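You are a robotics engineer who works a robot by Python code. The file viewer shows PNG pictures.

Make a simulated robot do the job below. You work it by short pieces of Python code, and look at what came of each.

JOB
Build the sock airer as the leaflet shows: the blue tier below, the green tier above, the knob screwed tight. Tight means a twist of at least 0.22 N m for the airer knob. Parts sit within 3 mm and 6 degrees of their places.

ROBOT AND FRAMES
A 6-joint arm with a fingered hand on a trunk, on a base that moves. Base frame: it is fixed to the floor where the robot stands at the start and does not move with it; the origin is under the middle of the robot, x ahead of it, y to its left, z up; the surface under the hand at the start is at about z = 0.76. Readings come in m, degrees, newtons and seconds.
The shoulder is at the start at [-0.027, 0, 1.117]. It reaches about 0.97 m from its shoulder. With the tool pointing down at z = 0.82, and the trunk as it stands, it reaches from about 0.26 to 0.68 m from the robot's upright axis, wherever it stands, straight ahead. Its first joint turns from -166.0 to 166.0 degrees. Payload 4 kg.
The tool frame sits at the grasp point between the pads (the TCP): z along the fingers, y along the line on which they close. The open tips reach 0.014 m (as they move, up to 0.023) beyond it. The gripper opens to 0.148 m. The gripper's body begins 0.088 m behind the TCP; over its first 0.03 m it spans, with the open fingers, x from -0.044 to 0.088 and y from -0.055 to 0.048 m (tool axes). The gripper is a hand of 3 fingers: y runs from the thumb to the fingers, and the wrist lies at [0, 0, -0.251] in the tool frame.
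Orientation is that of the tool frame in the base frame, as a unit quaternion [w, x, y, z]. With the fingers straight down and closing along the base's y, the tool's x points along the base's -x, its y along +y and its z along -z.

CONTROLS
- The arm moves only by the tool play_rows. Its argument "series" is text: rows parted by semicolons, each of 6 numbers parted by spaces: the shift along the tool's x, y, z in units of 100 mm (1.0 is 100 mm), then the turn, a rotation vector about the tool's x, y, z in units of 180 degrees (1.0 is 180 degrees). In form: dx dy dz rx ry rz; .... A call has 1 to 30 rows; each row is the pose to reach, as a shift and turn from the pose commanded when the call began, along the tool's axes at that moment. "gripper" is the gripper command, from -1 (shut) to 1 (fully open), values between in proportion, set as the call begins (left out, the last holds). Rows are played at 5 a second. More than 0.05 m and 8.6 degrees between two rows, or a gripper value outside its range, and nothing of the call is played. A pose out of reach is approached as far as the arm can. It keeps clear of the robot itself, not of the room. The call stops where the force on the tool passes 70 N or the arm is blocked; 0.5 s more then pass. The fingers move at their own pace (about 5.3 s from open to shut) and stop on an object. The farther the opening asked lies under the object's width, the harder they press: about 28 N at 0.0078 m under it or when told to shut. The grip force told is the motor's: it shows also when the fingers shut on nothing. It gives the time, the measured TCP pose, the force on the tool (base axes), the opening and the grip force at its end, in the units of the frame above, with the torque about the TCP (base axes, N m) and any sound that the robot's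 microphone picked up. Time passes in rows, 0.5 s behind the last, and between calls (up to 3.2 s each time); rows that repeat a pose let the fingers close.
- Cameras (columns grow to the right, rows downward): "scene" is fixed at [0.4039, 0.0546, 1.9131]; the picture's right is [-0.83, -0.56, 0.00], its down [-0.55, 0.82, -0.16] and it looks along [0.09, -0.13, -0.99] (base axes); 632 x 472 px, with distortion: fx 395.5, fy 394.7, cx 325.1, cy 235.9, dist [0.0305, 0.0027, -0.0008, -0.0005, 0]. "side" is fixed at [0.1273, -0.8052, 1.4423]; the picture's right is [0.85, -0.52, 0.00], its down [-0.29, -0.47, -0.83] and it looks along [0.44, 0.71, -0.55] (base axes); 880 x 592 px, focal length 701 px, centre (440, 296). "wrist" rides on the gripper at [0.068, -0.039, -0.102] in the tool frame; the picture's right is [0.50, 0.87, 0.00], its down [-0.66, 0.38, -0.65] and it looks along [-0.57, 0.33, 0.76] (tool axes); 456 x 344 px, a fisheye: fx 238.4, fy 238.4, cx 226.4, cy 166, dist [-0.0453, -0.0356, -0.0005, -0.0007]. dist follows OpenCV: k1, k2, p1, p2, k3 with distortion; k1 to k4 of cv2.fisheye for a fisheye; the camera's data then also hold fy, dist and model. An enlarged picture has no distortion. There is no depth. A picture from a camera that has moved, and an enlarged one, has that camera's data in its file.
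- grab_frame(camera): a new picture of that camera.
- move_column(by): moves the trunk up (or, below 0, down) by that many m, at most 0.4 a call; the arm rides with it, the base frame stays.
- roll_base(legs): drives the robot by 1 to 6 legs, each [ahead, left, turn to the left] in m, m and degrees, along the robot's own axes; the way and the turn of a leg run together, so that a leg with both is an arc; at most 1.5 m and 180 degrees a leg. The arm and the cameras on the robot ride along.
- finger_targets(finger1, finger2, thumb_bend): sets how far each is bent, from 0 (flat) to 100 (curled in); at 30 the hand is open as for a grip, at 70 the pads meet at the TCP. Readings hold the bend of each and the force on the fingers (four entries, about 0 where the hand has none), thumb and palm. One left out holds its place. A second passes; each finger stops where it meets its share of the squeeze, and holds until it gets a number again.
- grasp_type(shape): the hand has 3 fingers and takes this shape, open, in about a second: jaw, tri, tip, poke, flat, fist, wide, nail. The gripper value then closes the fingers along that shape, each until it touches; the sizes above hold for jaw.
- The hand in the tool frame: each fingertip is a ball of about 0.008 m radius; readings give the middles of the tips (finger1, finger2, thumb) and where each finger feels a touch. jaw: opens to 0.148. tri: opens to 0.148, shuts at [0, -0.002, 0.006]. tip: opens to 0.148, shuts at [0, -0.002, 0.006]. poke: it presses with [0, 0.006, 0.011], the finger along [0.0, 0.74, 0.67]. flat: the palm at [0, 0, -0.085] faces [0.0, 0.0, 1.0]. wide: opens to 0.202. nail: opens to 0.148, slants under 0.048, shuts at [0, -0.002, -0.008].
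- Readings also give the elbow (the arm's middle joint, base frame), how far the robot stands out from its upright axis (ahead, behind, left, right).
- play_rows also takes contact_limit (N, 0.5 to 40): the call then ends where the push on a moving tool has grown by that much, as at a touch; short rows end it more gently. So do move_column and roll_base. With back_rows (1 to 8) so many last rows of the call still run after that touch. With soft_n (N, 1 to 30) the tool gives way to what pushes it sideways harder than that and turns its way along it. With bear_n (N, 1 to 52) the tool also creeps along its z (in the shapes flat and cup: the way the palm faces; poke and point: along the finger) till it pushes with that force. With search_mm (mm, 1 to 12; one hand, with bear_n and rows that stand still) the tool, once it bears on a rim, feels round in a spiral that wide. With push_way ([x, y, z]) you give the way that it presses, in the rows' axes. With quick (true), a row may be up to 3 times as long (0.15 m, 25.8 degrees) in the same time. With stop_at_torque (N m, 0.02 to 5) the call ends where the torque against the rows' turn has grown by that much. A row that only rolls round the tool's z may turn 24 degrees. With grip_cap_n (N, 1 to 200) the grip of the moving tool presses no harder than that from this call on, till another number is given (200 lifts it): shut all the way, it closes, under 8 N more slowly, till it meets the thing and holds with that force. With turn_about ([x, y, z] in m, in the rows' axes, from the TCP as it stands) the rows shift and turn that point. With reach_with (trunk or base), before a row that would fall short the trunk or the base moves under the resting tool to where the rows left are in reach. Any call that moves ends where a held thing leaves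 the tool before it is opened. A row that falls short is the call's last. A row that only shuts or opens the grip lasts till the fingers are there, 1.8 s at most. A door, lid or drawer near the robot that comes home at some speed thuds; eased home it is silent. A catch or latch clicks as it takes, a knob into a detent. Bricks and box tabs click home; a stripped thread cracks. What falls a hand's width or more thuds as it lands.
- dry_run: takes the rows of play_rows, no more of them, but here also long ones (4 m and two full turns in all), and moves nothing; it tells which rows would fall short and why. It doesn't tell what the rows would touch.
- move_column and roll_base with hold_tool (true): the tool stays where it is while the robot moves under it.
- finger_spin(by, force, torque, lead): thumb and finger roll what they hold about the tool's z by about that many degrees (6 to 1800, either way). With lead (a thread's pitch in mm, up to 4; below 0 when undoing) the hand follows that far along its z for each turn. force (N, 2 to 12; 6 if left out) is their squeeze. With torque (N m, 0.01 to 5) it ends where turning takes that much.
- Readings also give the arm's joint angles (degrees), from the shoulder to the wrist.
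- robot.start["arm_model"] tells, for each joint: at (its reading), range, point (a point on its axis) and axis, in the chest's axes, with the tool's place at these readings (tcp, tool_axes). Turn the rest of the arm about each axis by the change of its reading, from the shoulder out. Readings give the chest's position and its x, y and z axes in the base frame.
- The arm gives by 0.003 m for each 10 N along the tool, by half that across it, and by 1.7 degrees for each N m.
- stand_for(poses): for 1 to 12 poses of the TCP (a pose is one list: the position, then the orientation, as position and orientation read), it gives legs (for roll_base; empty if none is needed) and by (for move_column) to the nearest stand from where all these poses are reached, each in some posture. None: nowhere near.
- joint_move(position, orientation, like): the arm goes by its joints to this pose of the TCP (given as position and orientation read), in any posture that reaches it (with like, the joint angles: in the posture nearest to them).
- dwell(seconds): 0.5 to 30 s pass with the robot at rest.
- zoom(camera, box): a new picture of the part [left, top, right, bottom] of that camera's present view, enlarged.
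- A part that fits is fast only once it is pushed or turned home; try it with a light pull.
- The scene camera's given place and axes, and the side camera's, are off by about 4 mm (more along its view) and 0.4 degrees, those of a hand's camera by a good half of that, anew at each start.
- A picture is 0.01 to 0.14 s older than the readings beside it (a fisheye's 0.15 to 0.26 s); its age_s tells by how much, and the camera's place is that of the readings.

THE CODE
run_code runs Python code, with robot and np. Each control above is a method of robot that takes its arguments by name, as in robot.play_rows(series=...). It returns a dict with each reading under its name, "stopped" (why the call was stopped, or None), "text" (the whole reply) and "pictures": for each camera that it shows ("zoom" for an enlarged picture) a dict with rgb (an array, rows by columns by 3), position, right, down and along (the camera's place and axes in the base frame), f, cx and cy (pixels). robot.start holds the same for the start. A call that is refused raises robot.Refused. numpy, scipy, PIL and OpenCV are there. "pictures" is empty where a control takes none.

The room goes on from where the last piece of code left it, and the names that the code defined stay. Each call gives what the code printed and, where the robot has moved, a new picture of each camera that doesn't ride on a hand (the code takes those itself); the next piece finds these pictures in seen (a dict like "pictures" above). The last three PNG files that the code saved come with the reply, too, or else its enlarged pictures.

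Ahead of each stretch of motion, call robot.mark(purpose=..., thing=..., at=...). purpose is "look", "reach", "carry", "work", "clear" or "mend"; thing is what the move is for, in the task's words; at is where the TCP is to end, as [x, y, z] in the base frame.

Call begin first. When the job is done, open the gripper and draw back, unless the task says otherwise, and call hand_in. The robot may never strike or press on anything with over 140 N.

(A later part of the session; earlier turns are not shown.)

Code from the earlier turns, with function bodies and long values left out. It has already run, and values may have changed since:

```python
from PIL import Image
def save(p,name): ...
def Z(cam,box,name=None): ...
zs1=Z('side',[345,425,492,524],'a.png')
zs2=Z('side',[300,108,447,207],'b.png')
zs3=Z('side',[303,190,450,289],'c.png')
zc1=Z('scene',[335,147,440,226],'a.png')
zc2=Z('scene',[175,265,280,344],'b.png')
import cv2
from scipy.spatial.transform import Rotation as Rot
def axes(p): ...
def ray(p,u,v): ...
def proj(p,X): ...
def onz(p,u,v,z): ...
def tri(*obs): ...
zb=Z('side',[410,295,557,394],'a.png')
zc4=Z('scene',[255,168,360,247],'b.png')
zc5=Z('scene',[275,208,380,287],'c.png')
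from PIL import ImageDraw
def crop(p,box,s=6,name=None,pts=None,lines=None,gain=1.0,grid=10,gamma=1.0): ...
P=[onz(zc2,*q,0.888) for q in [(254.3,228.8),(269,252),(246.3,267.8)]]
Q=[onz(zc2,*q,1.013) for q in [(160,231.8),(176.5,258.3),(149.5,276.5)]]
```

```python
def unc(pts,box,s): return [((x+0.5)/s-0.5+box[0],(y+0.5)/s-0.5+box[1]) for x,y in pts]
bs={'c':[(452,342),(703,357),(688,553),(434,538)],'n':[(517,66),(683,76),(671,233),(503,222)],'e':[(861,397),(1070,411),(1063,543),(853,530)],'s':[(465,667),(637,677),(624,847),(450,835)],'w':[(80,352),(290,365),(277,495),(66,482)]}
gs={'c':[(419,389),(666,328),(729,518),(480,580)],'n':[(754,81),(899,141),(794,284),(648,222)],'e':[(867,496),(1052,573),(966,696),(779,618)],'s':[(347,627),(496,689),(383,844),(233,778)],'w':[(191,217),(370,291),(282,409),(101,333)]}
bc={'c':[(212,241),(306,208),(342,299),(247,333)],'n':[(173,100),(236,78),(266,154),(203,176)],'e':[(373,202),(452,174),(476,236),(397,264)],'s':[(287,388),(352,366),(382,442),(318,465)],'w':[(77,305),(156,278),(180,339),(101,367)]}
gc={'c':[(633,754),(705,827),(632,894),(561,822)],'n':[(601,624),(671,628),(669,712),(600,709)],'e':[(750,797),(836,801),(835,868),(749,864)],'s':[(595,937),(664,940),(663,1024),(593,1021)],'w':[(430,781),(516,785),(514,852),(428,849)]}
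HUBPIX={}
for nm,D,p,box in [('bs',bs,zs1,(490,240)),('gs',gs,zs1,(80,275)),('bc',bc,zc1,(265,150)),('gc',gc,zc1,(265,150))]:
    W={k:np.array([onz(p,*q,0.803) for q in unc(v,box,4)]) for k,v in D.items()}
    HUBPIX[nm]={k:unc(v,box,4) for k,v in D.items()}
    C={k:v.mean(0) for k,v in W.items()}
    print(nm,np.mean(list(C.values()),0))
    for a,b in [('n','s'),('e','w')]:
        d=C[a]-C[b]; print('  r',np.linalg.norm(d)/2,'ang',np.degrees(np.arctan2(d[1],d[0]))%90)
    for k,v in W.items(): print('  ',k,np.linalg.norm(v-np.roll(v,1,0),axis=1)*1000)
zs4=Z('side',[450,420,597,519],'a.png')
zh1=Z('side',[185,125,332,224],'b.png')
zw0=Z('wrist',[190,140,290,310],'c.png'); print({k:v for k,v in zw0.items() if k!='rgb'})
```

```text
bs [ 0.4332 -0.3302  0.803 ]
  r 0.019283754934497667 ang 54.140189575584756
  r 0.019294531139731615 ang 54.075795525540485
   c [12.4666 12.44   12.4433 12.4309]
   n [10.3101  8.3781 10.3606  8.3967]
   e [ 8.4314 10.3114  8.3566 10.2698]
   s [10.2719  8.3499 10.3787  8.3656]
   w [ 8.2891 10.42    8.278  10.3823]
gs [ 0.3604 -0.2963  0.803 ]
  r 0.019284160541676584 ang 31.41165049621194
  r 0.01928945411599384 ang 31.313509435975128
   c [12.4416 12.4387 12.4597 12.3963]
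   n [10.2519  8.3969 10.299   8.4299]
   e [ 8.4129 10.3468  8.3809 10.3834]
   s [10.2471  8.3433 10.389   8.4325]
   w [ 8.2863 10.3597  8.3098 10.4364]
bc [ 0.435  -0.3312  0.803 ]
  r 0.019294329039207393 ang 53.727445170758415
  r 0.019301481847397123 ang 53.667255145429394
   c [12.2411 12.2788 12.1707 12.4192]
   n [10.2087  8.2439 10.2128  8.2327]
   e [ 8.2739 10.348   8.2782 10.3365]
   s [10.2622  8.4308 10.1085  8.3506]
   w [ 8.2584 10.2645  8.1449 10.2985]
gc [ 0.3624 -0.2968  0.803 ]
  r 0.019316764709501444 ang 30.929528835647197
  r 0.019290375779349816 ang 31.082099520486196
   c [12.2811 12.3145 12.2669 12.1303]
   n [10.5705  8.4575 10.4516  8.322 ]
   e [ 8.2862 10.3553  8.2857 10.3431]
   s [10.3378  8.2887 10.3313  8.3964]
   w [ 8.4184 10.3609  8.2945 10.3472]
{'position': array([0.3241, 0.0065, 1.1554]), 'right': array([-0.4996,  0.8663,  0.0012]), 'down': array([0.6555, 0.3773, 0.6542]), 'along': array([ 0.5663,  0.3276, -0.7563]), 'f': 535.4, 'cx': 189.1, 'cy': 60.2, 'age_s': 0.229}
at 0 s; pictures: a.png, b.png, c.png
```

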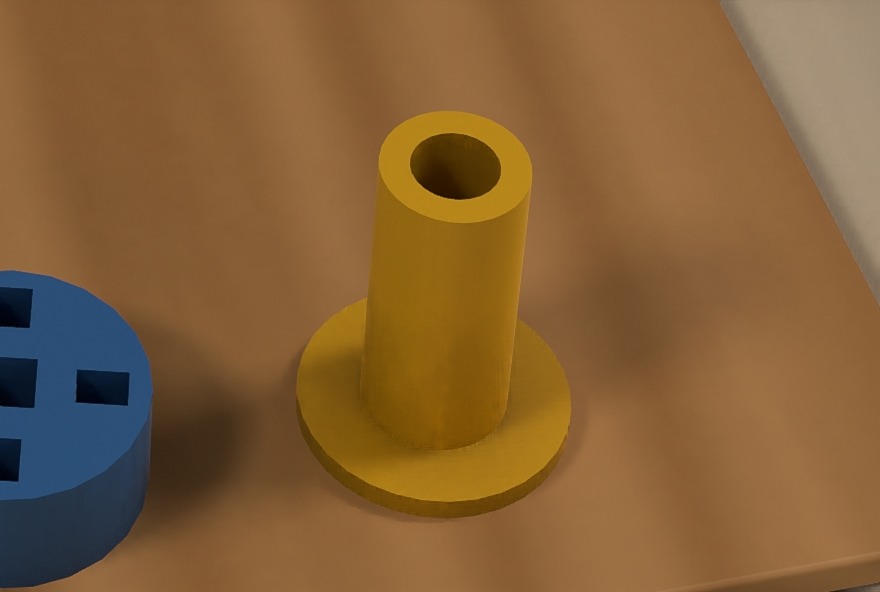

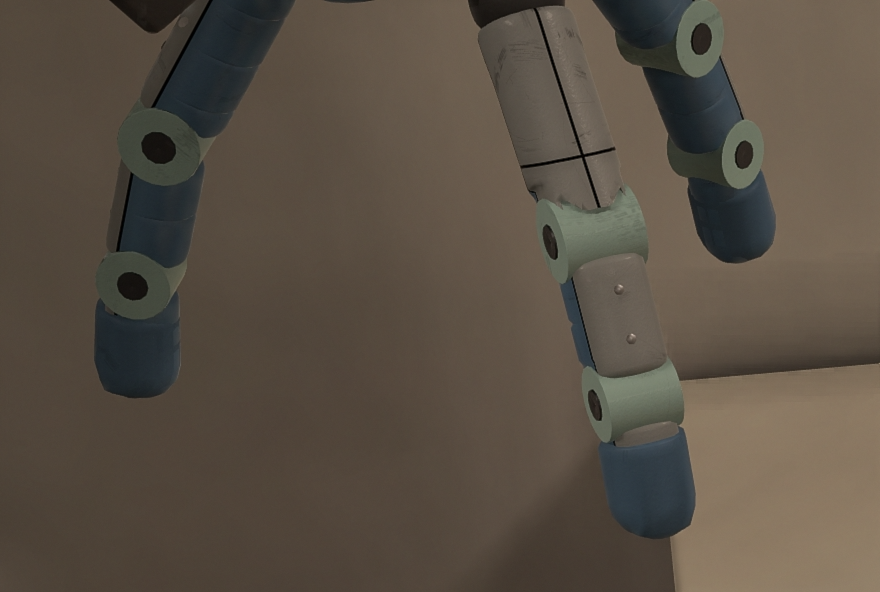

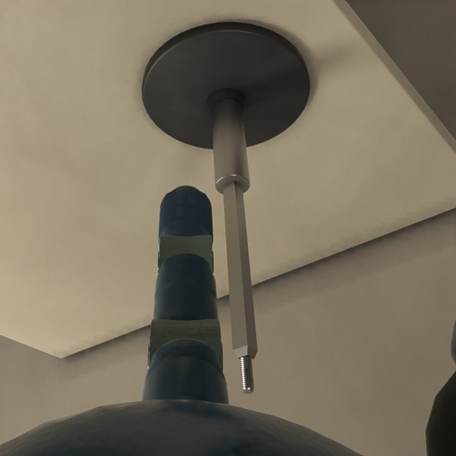

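```python
def Rq(q): return Rot.from_quat([q[1],q[2],q[3],q[0]])
def toq(R): x,y,z,w=R.as_quat(); return [float(w),float(x),float(y),float(z)]
s=robot.start
tips=np.array(s['position'])+Rq(s['orientation']).apply(np.array(s['fingertips']))
def circ(c,r,n=48,R=None):
    t=np.linspace(0,2*np.pi,n); P=np.c_[r*np.cos(t),r*np.sin(t),0*t]
    if R is not None: P=R.apply(P)
    return P+np.array(c)
def ball(p,c,r):
    d=np.array(c)-p['position']; d/=np.linalg.norm(d); a=np.cross(d,[0.1,0.2,1]);a/=np.linalg.norm(a);b=np.cross(d,a)
    t=np.linspace(0,2*np.pi,40); return proj(p,c+r*(np.outer(np.cos(t),a)+np.outer(np.sin(t),b)))
crop(zh1,(60,150,800,560),2,'a.png',lines=[ball(zh1,t,0.008) for t in tips],gain=1.6,grid=50)
print('spacer top',tri((zc1,239,41),(zs4,455.5,166)))
T=onz(zs4,455.5,166,0.838)
print('outer',np.linalg.norm(onz(zs4,378.5,161,0.838)-onz(zs4,532.5,171,0.838)),'inner',np.linalg.norm(onz(zs4,410,163,0.838)-onz(zs4,501,169,0.838)))
print('hub dia',np.linalg.norm(onz(zs1,484.5,350,0.803)-onz(zs1,780.5,357,0.803)))
crop(zb,(395,60,665,220),4,'b.png',gain=1.8,grid=20)
crop(zc4,(45,170,265,370),5,'c.png',gain=1.8,grid=20)
```

```text
spacer top (array([ 0.5165, -0.3634,  0.8469]), [array([-0.8,  0.4, -0.2]), array([ 0.8, -0.4,  0.2])])
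outer 0.030137906118136253 inner 0.017808443053481445
hub dia 0.058171324764763055
at 0 s; pictures: a.png, b.png, c.png
```

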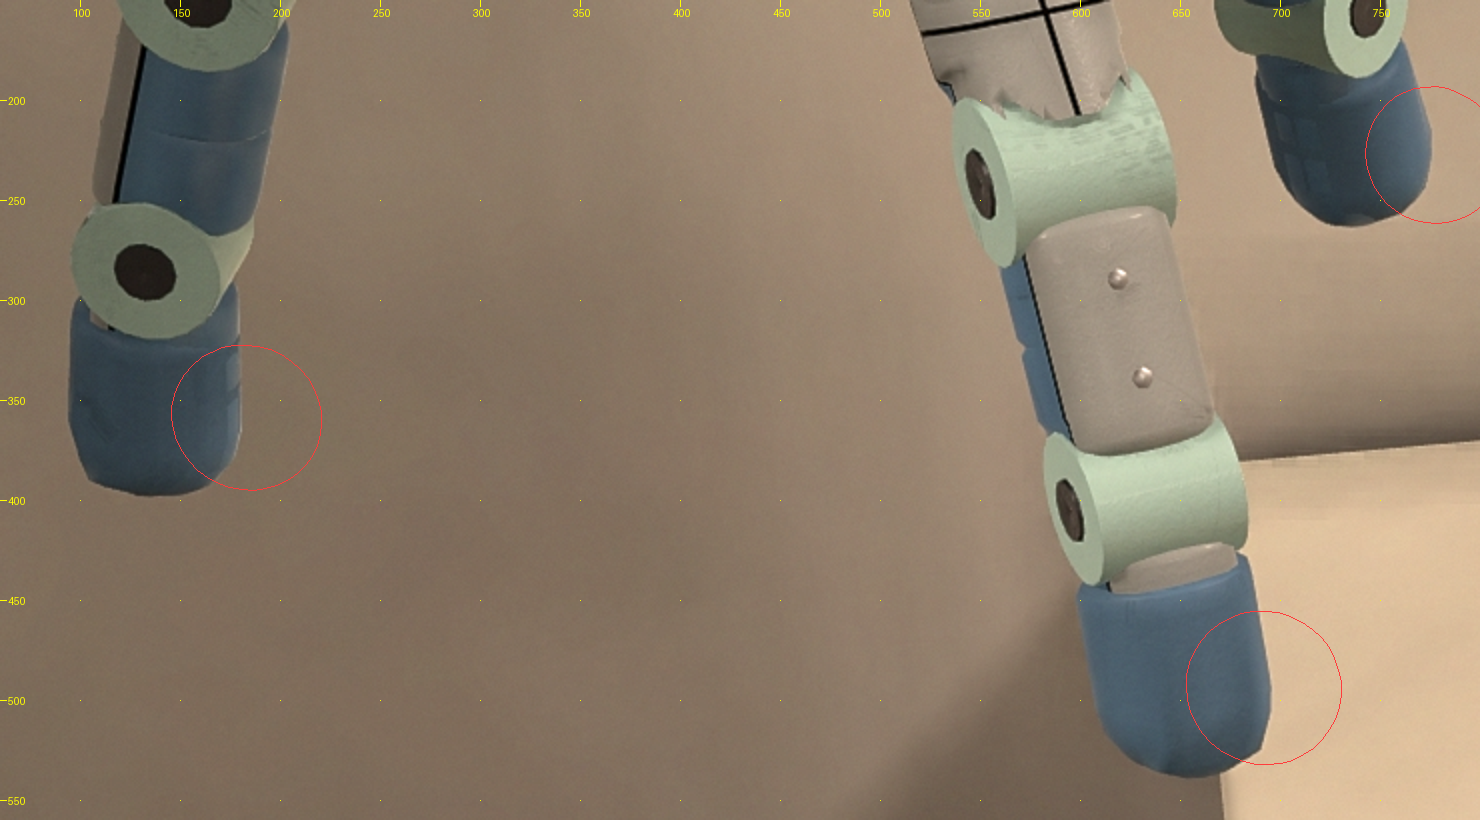

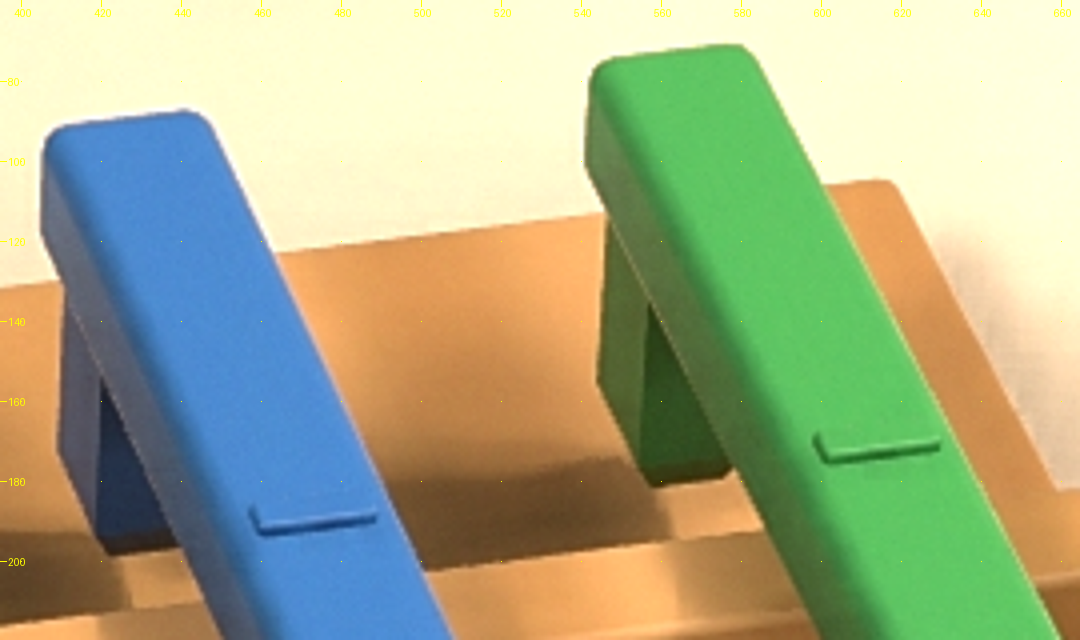

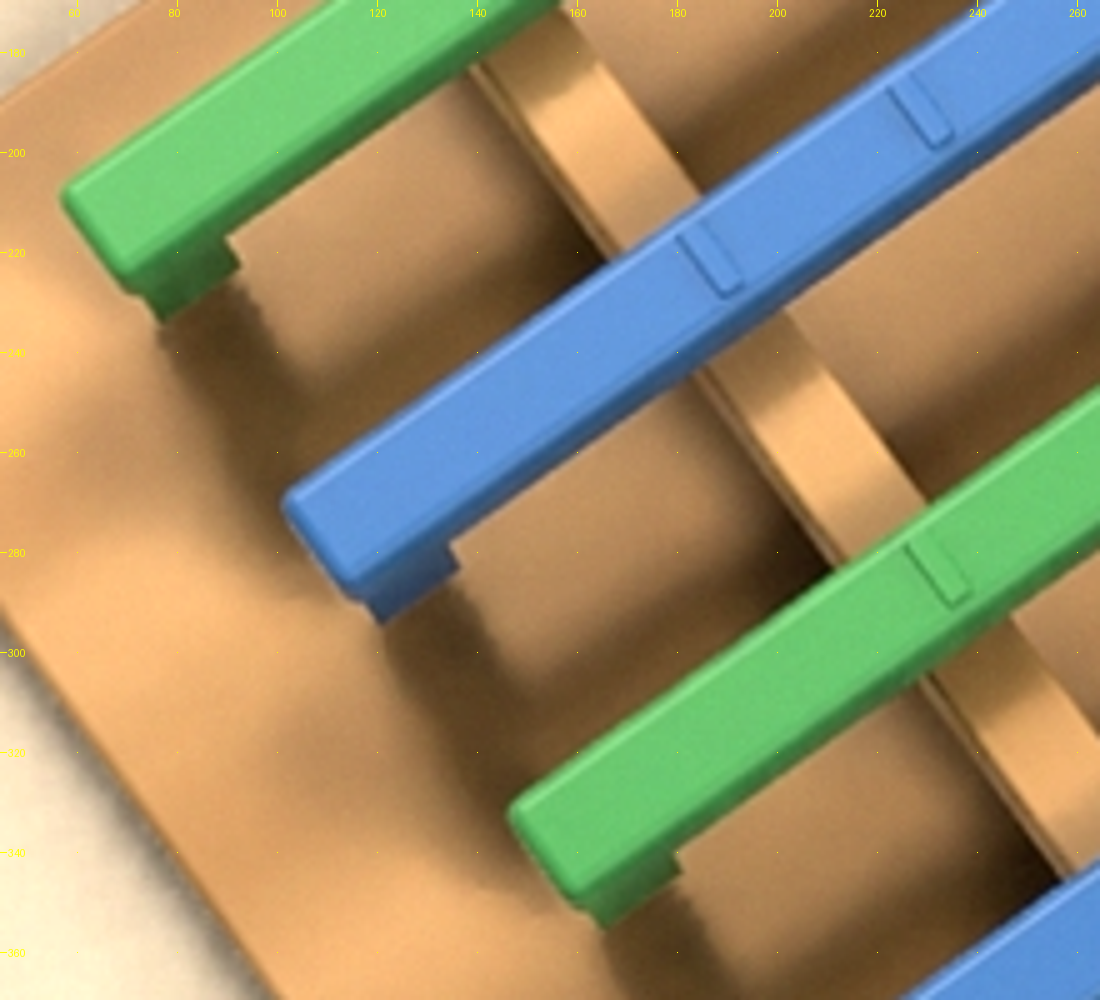

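```python
zw1=Z('wrist',[205,205,285,300]); zw2=Z('wrist',[35,60,125,180]); zw3=Z('wrist',[330,60,420,180])
zw4=Z('wrist',[130,50,225,130]); zw5=Z('wrist',[65,0,145,70]); zw6=Z('wrist',[85,110,165,190])
def mont(ps,name,s=2,gain=1.5,grid=50):
    Is=[crop(p,(0,0,p['rgb'].shape[1],p['rgb'].shape[0]),s,gain=gain,grid=grid) if isinstance(p,dict) else p for p in ps]
    W=sum(i.size[0] for i in Is);H=max(i.size[1] for i in Is);O=Image.new('RGB',(W,H));x=0
    for i in Is: O.paste(i,(x,0)); x+=i.size[0]
    O.save(name)
mont([zw1,zw4],'a.png');mont([zw2,zw3],'b.png');mont([zw5,zw6],'c.png')
for p in (zw1,zw2,zw3,zw4,zw5,zw6): print(p['rgb'].shape,p['f'],p['cx'],p['cy'],p['along'])
```

```text
(456, 456, 3) 912.0 142.4 -151.3 [ 0.5663  0.3276 -0.7563]
(456, 456, 3) 504.7 687.2 397.3 [ 0.5663  0.3276 -0.7563]
(456, 456, 3) 489.3 -230.4 395.2 [ 0.5663  0.3276 -0.7563]
(456, 456, 3) 952.2 461.6 578.3 [ 0.5663  0.3276 -0.7563]
(456, 456, 3) 487.4 643.2 669.2 [ 0.5663  0.3276 -0.7563]
(456, 456, 3) 1013.4 723.8 311.5 [ 0.5663  0.3276 -0.7563]
at 0 s; pictures: a.png, b.png, c.png
```

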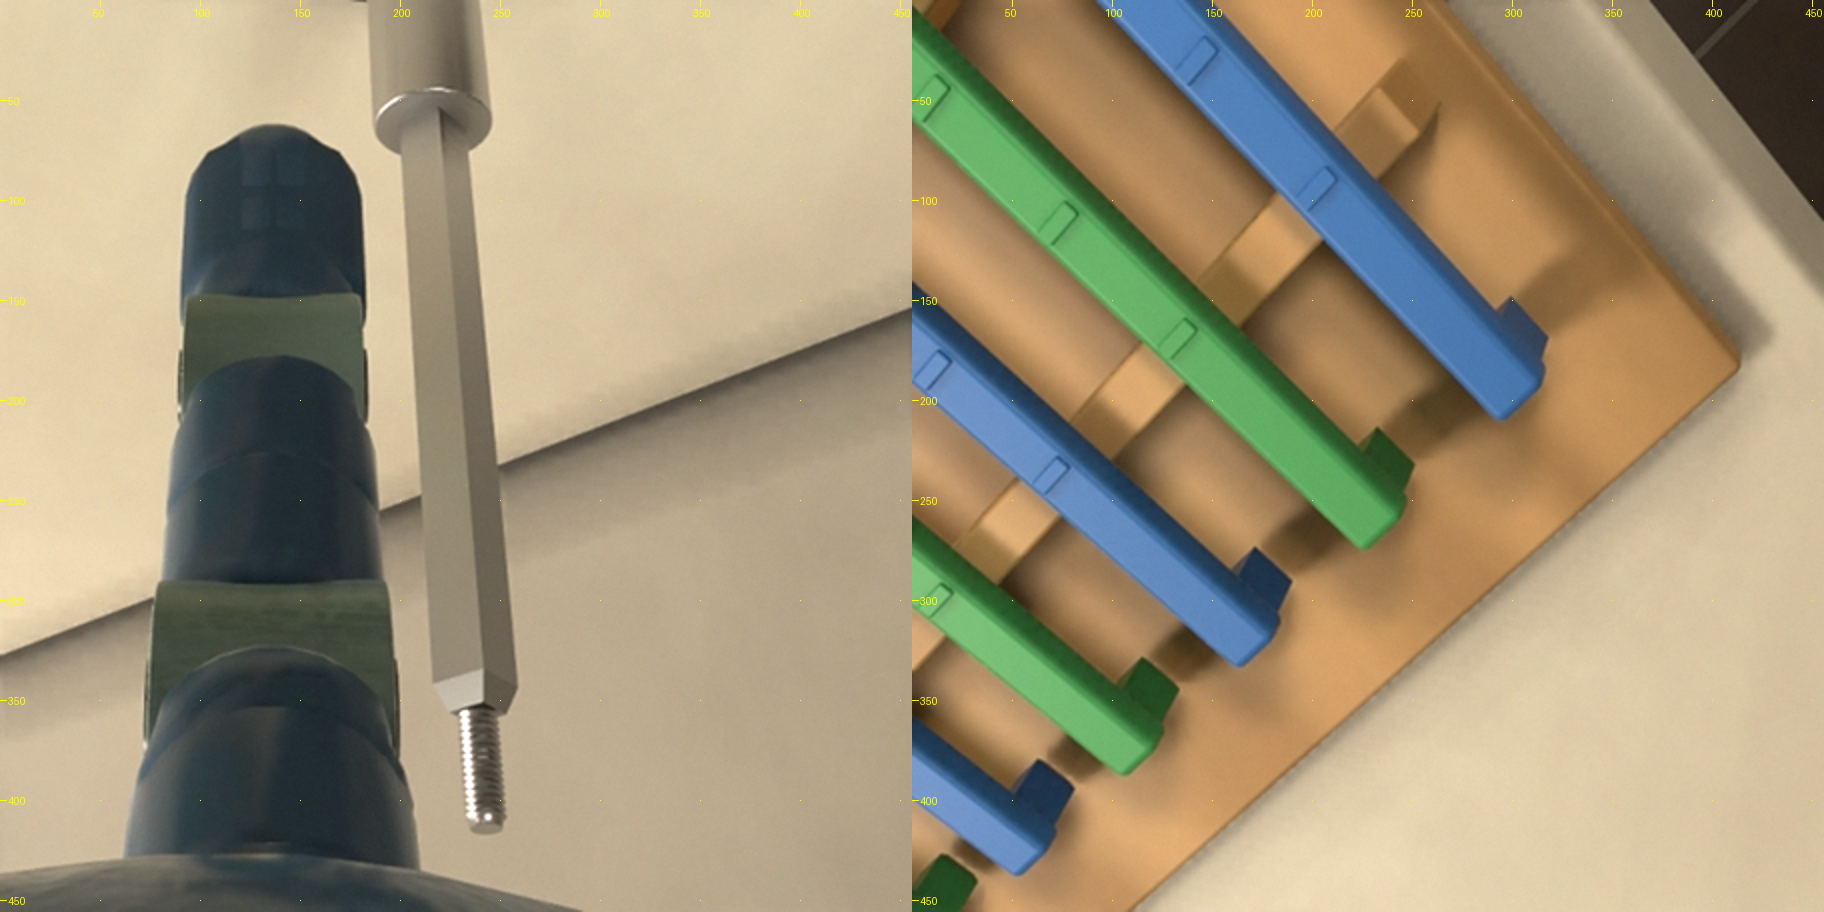

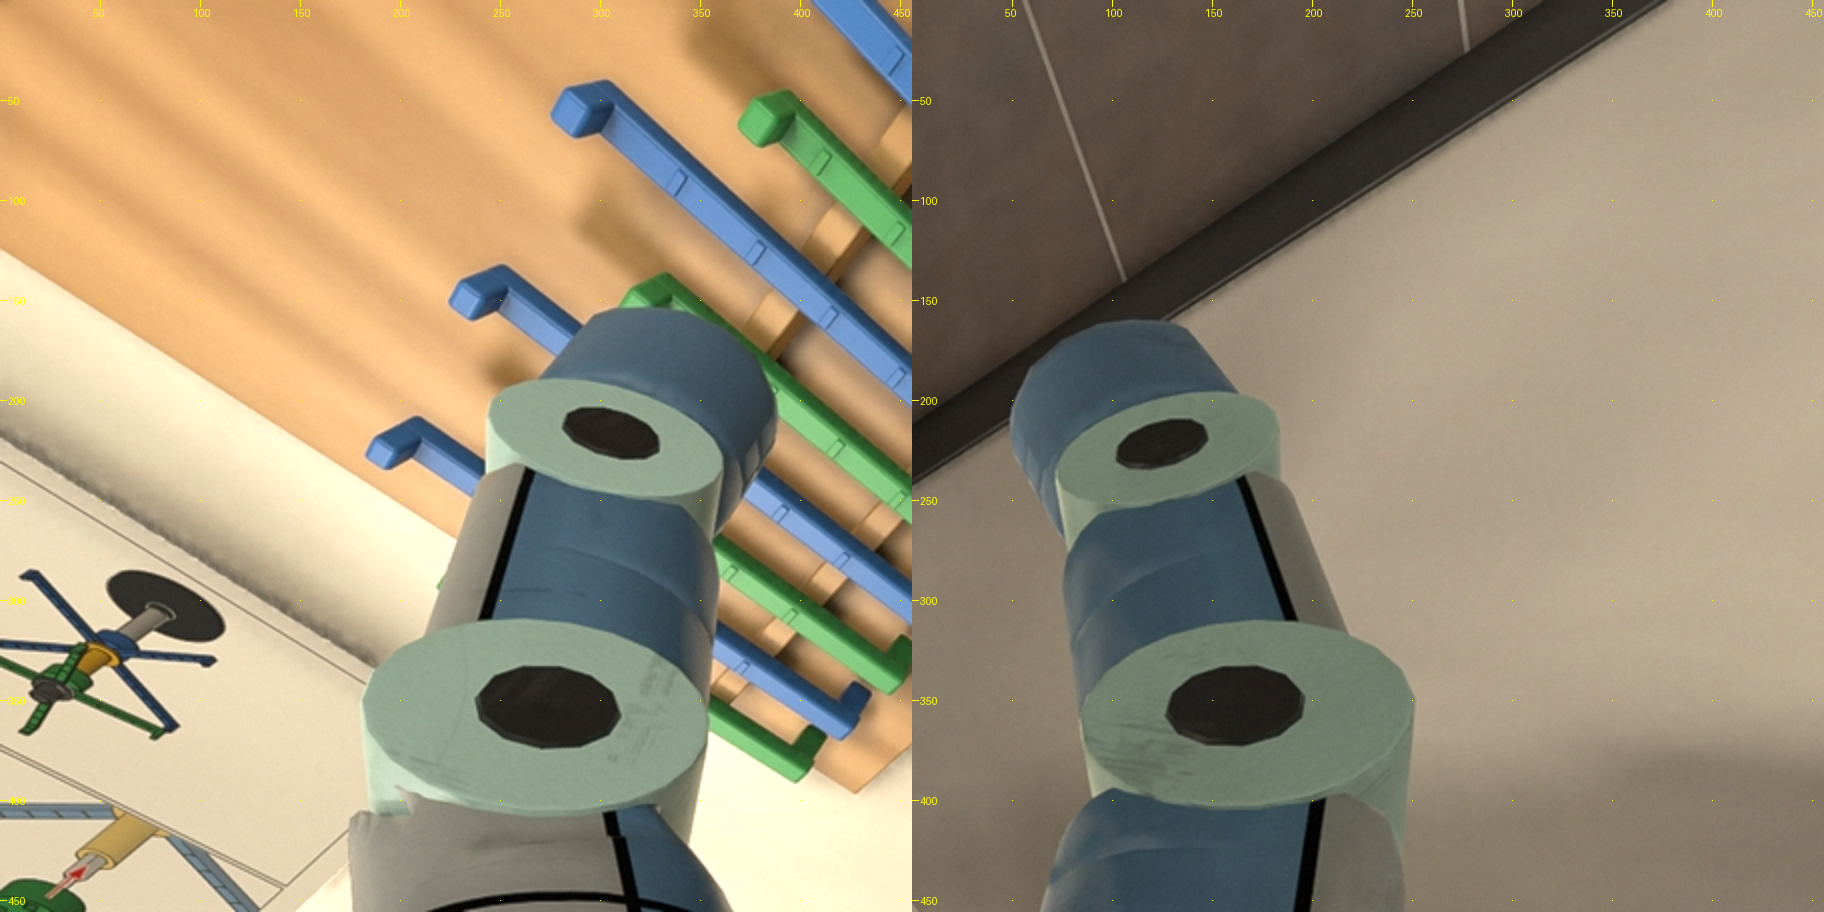

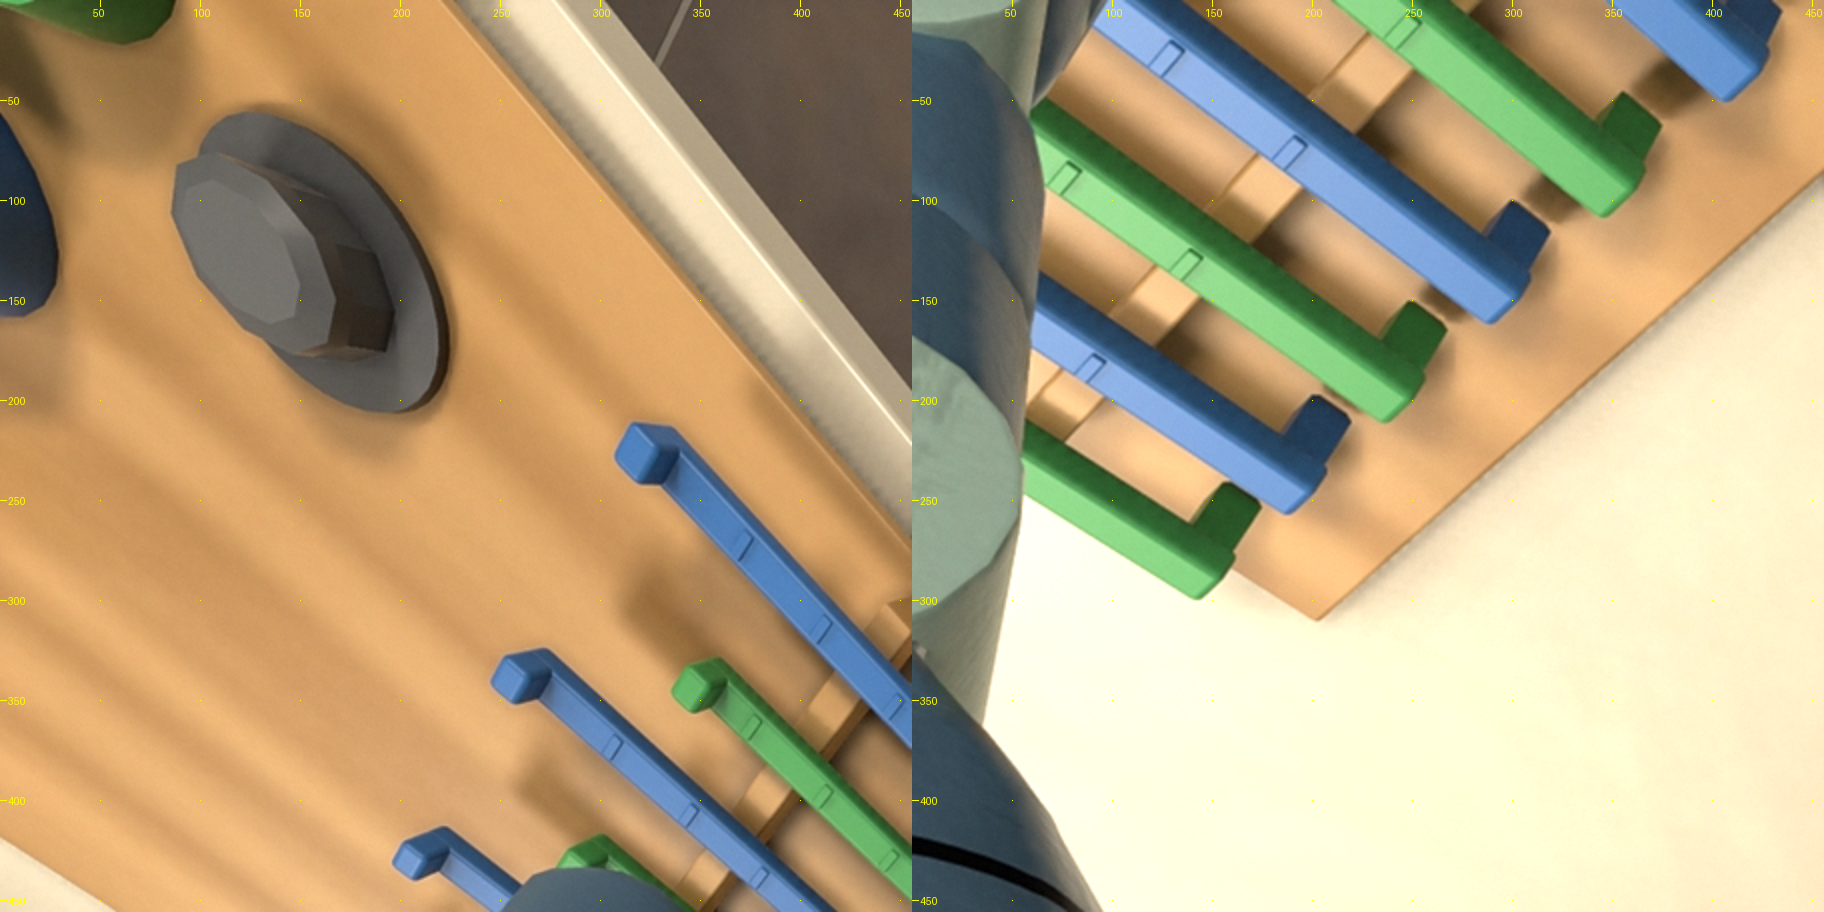

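```python
crop(zc4,(100,30,510,430),3,'a.png',gain=1.8,grid=0)
crop(zc5,(150,30,590,440),3,'b.png',gain=1.8,grid=0)
mont([crop(zw1,(200,320,280,425),8,gain=1.5),crop(zw1,(180,30,260,90),8,gain=1.5)],'c.png')
def blob(p,u,v,r,thr=None):
    g=np.asarray(p['rgb']).astype(float)[:,:,1]; u=int(round(u));v=int(round(v))
    y0,x0=max(v-r,0),max(u-r,0); W=g[y0:v+r+1,x0:u+r+1]
    c=np.median(g[v-2:v+3,u-2:u+3]); 
    if thr is None: thr=(c+np.percentile(W,75))/2
    n,L=cv2.connectedComponents((W<thr).astype(np.uint8)); m=L==L[v-y0,u-x0]
    ys,xs=np.nonzero(m); return xs.mean()+x0,ys.mean()+y0,m.sum()
for p,u,v,r in [(zh1,158,148,22),(zh1,132,286,20),(zh1,550,242,20),(zh1,595,405,18),(zh1,701,39,20),(zh1,744,155,17),(zw2,305,216,28),(zw2,274,353,42),(zw3,125,222,28),(zw3,162,352,42)]: print(blob(p,u,v,r))
```

```text
(np.float64(158.1183294663573), np.float64(147.5), np.int64(862))
(np.float64(132.03801169590645), np.float64(285.7675438596491), np.int64(684))
(np.float64(549.8685714285714), np.float64(241.84857142857143), np.int64(350))
(np.float64(594.578231292517), np.float64(404.9761904761905), np.int64(294))
(np.float64(700.7716981132075), np.float64(38.59433962264151), np.int64(530))
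(np.float64(743.4365853658537), np.float64(154.4219512195122), np.int64(410))
(np.float64(305.4454054054054), np.float64(216.33297297297298), np.int64(925))
(np.float64(273.5397166165736), np.float64(353.18935165307), np.int64(2329))
(np.float64(124.39047619047619), np.float64(221.74166666666667), np.int64(840))
(np.float64(161.21267799724393), np.float64(352.56591639871385), np.int64(2177))
at 0 s; pictures: a.png, b.png, c.png
```

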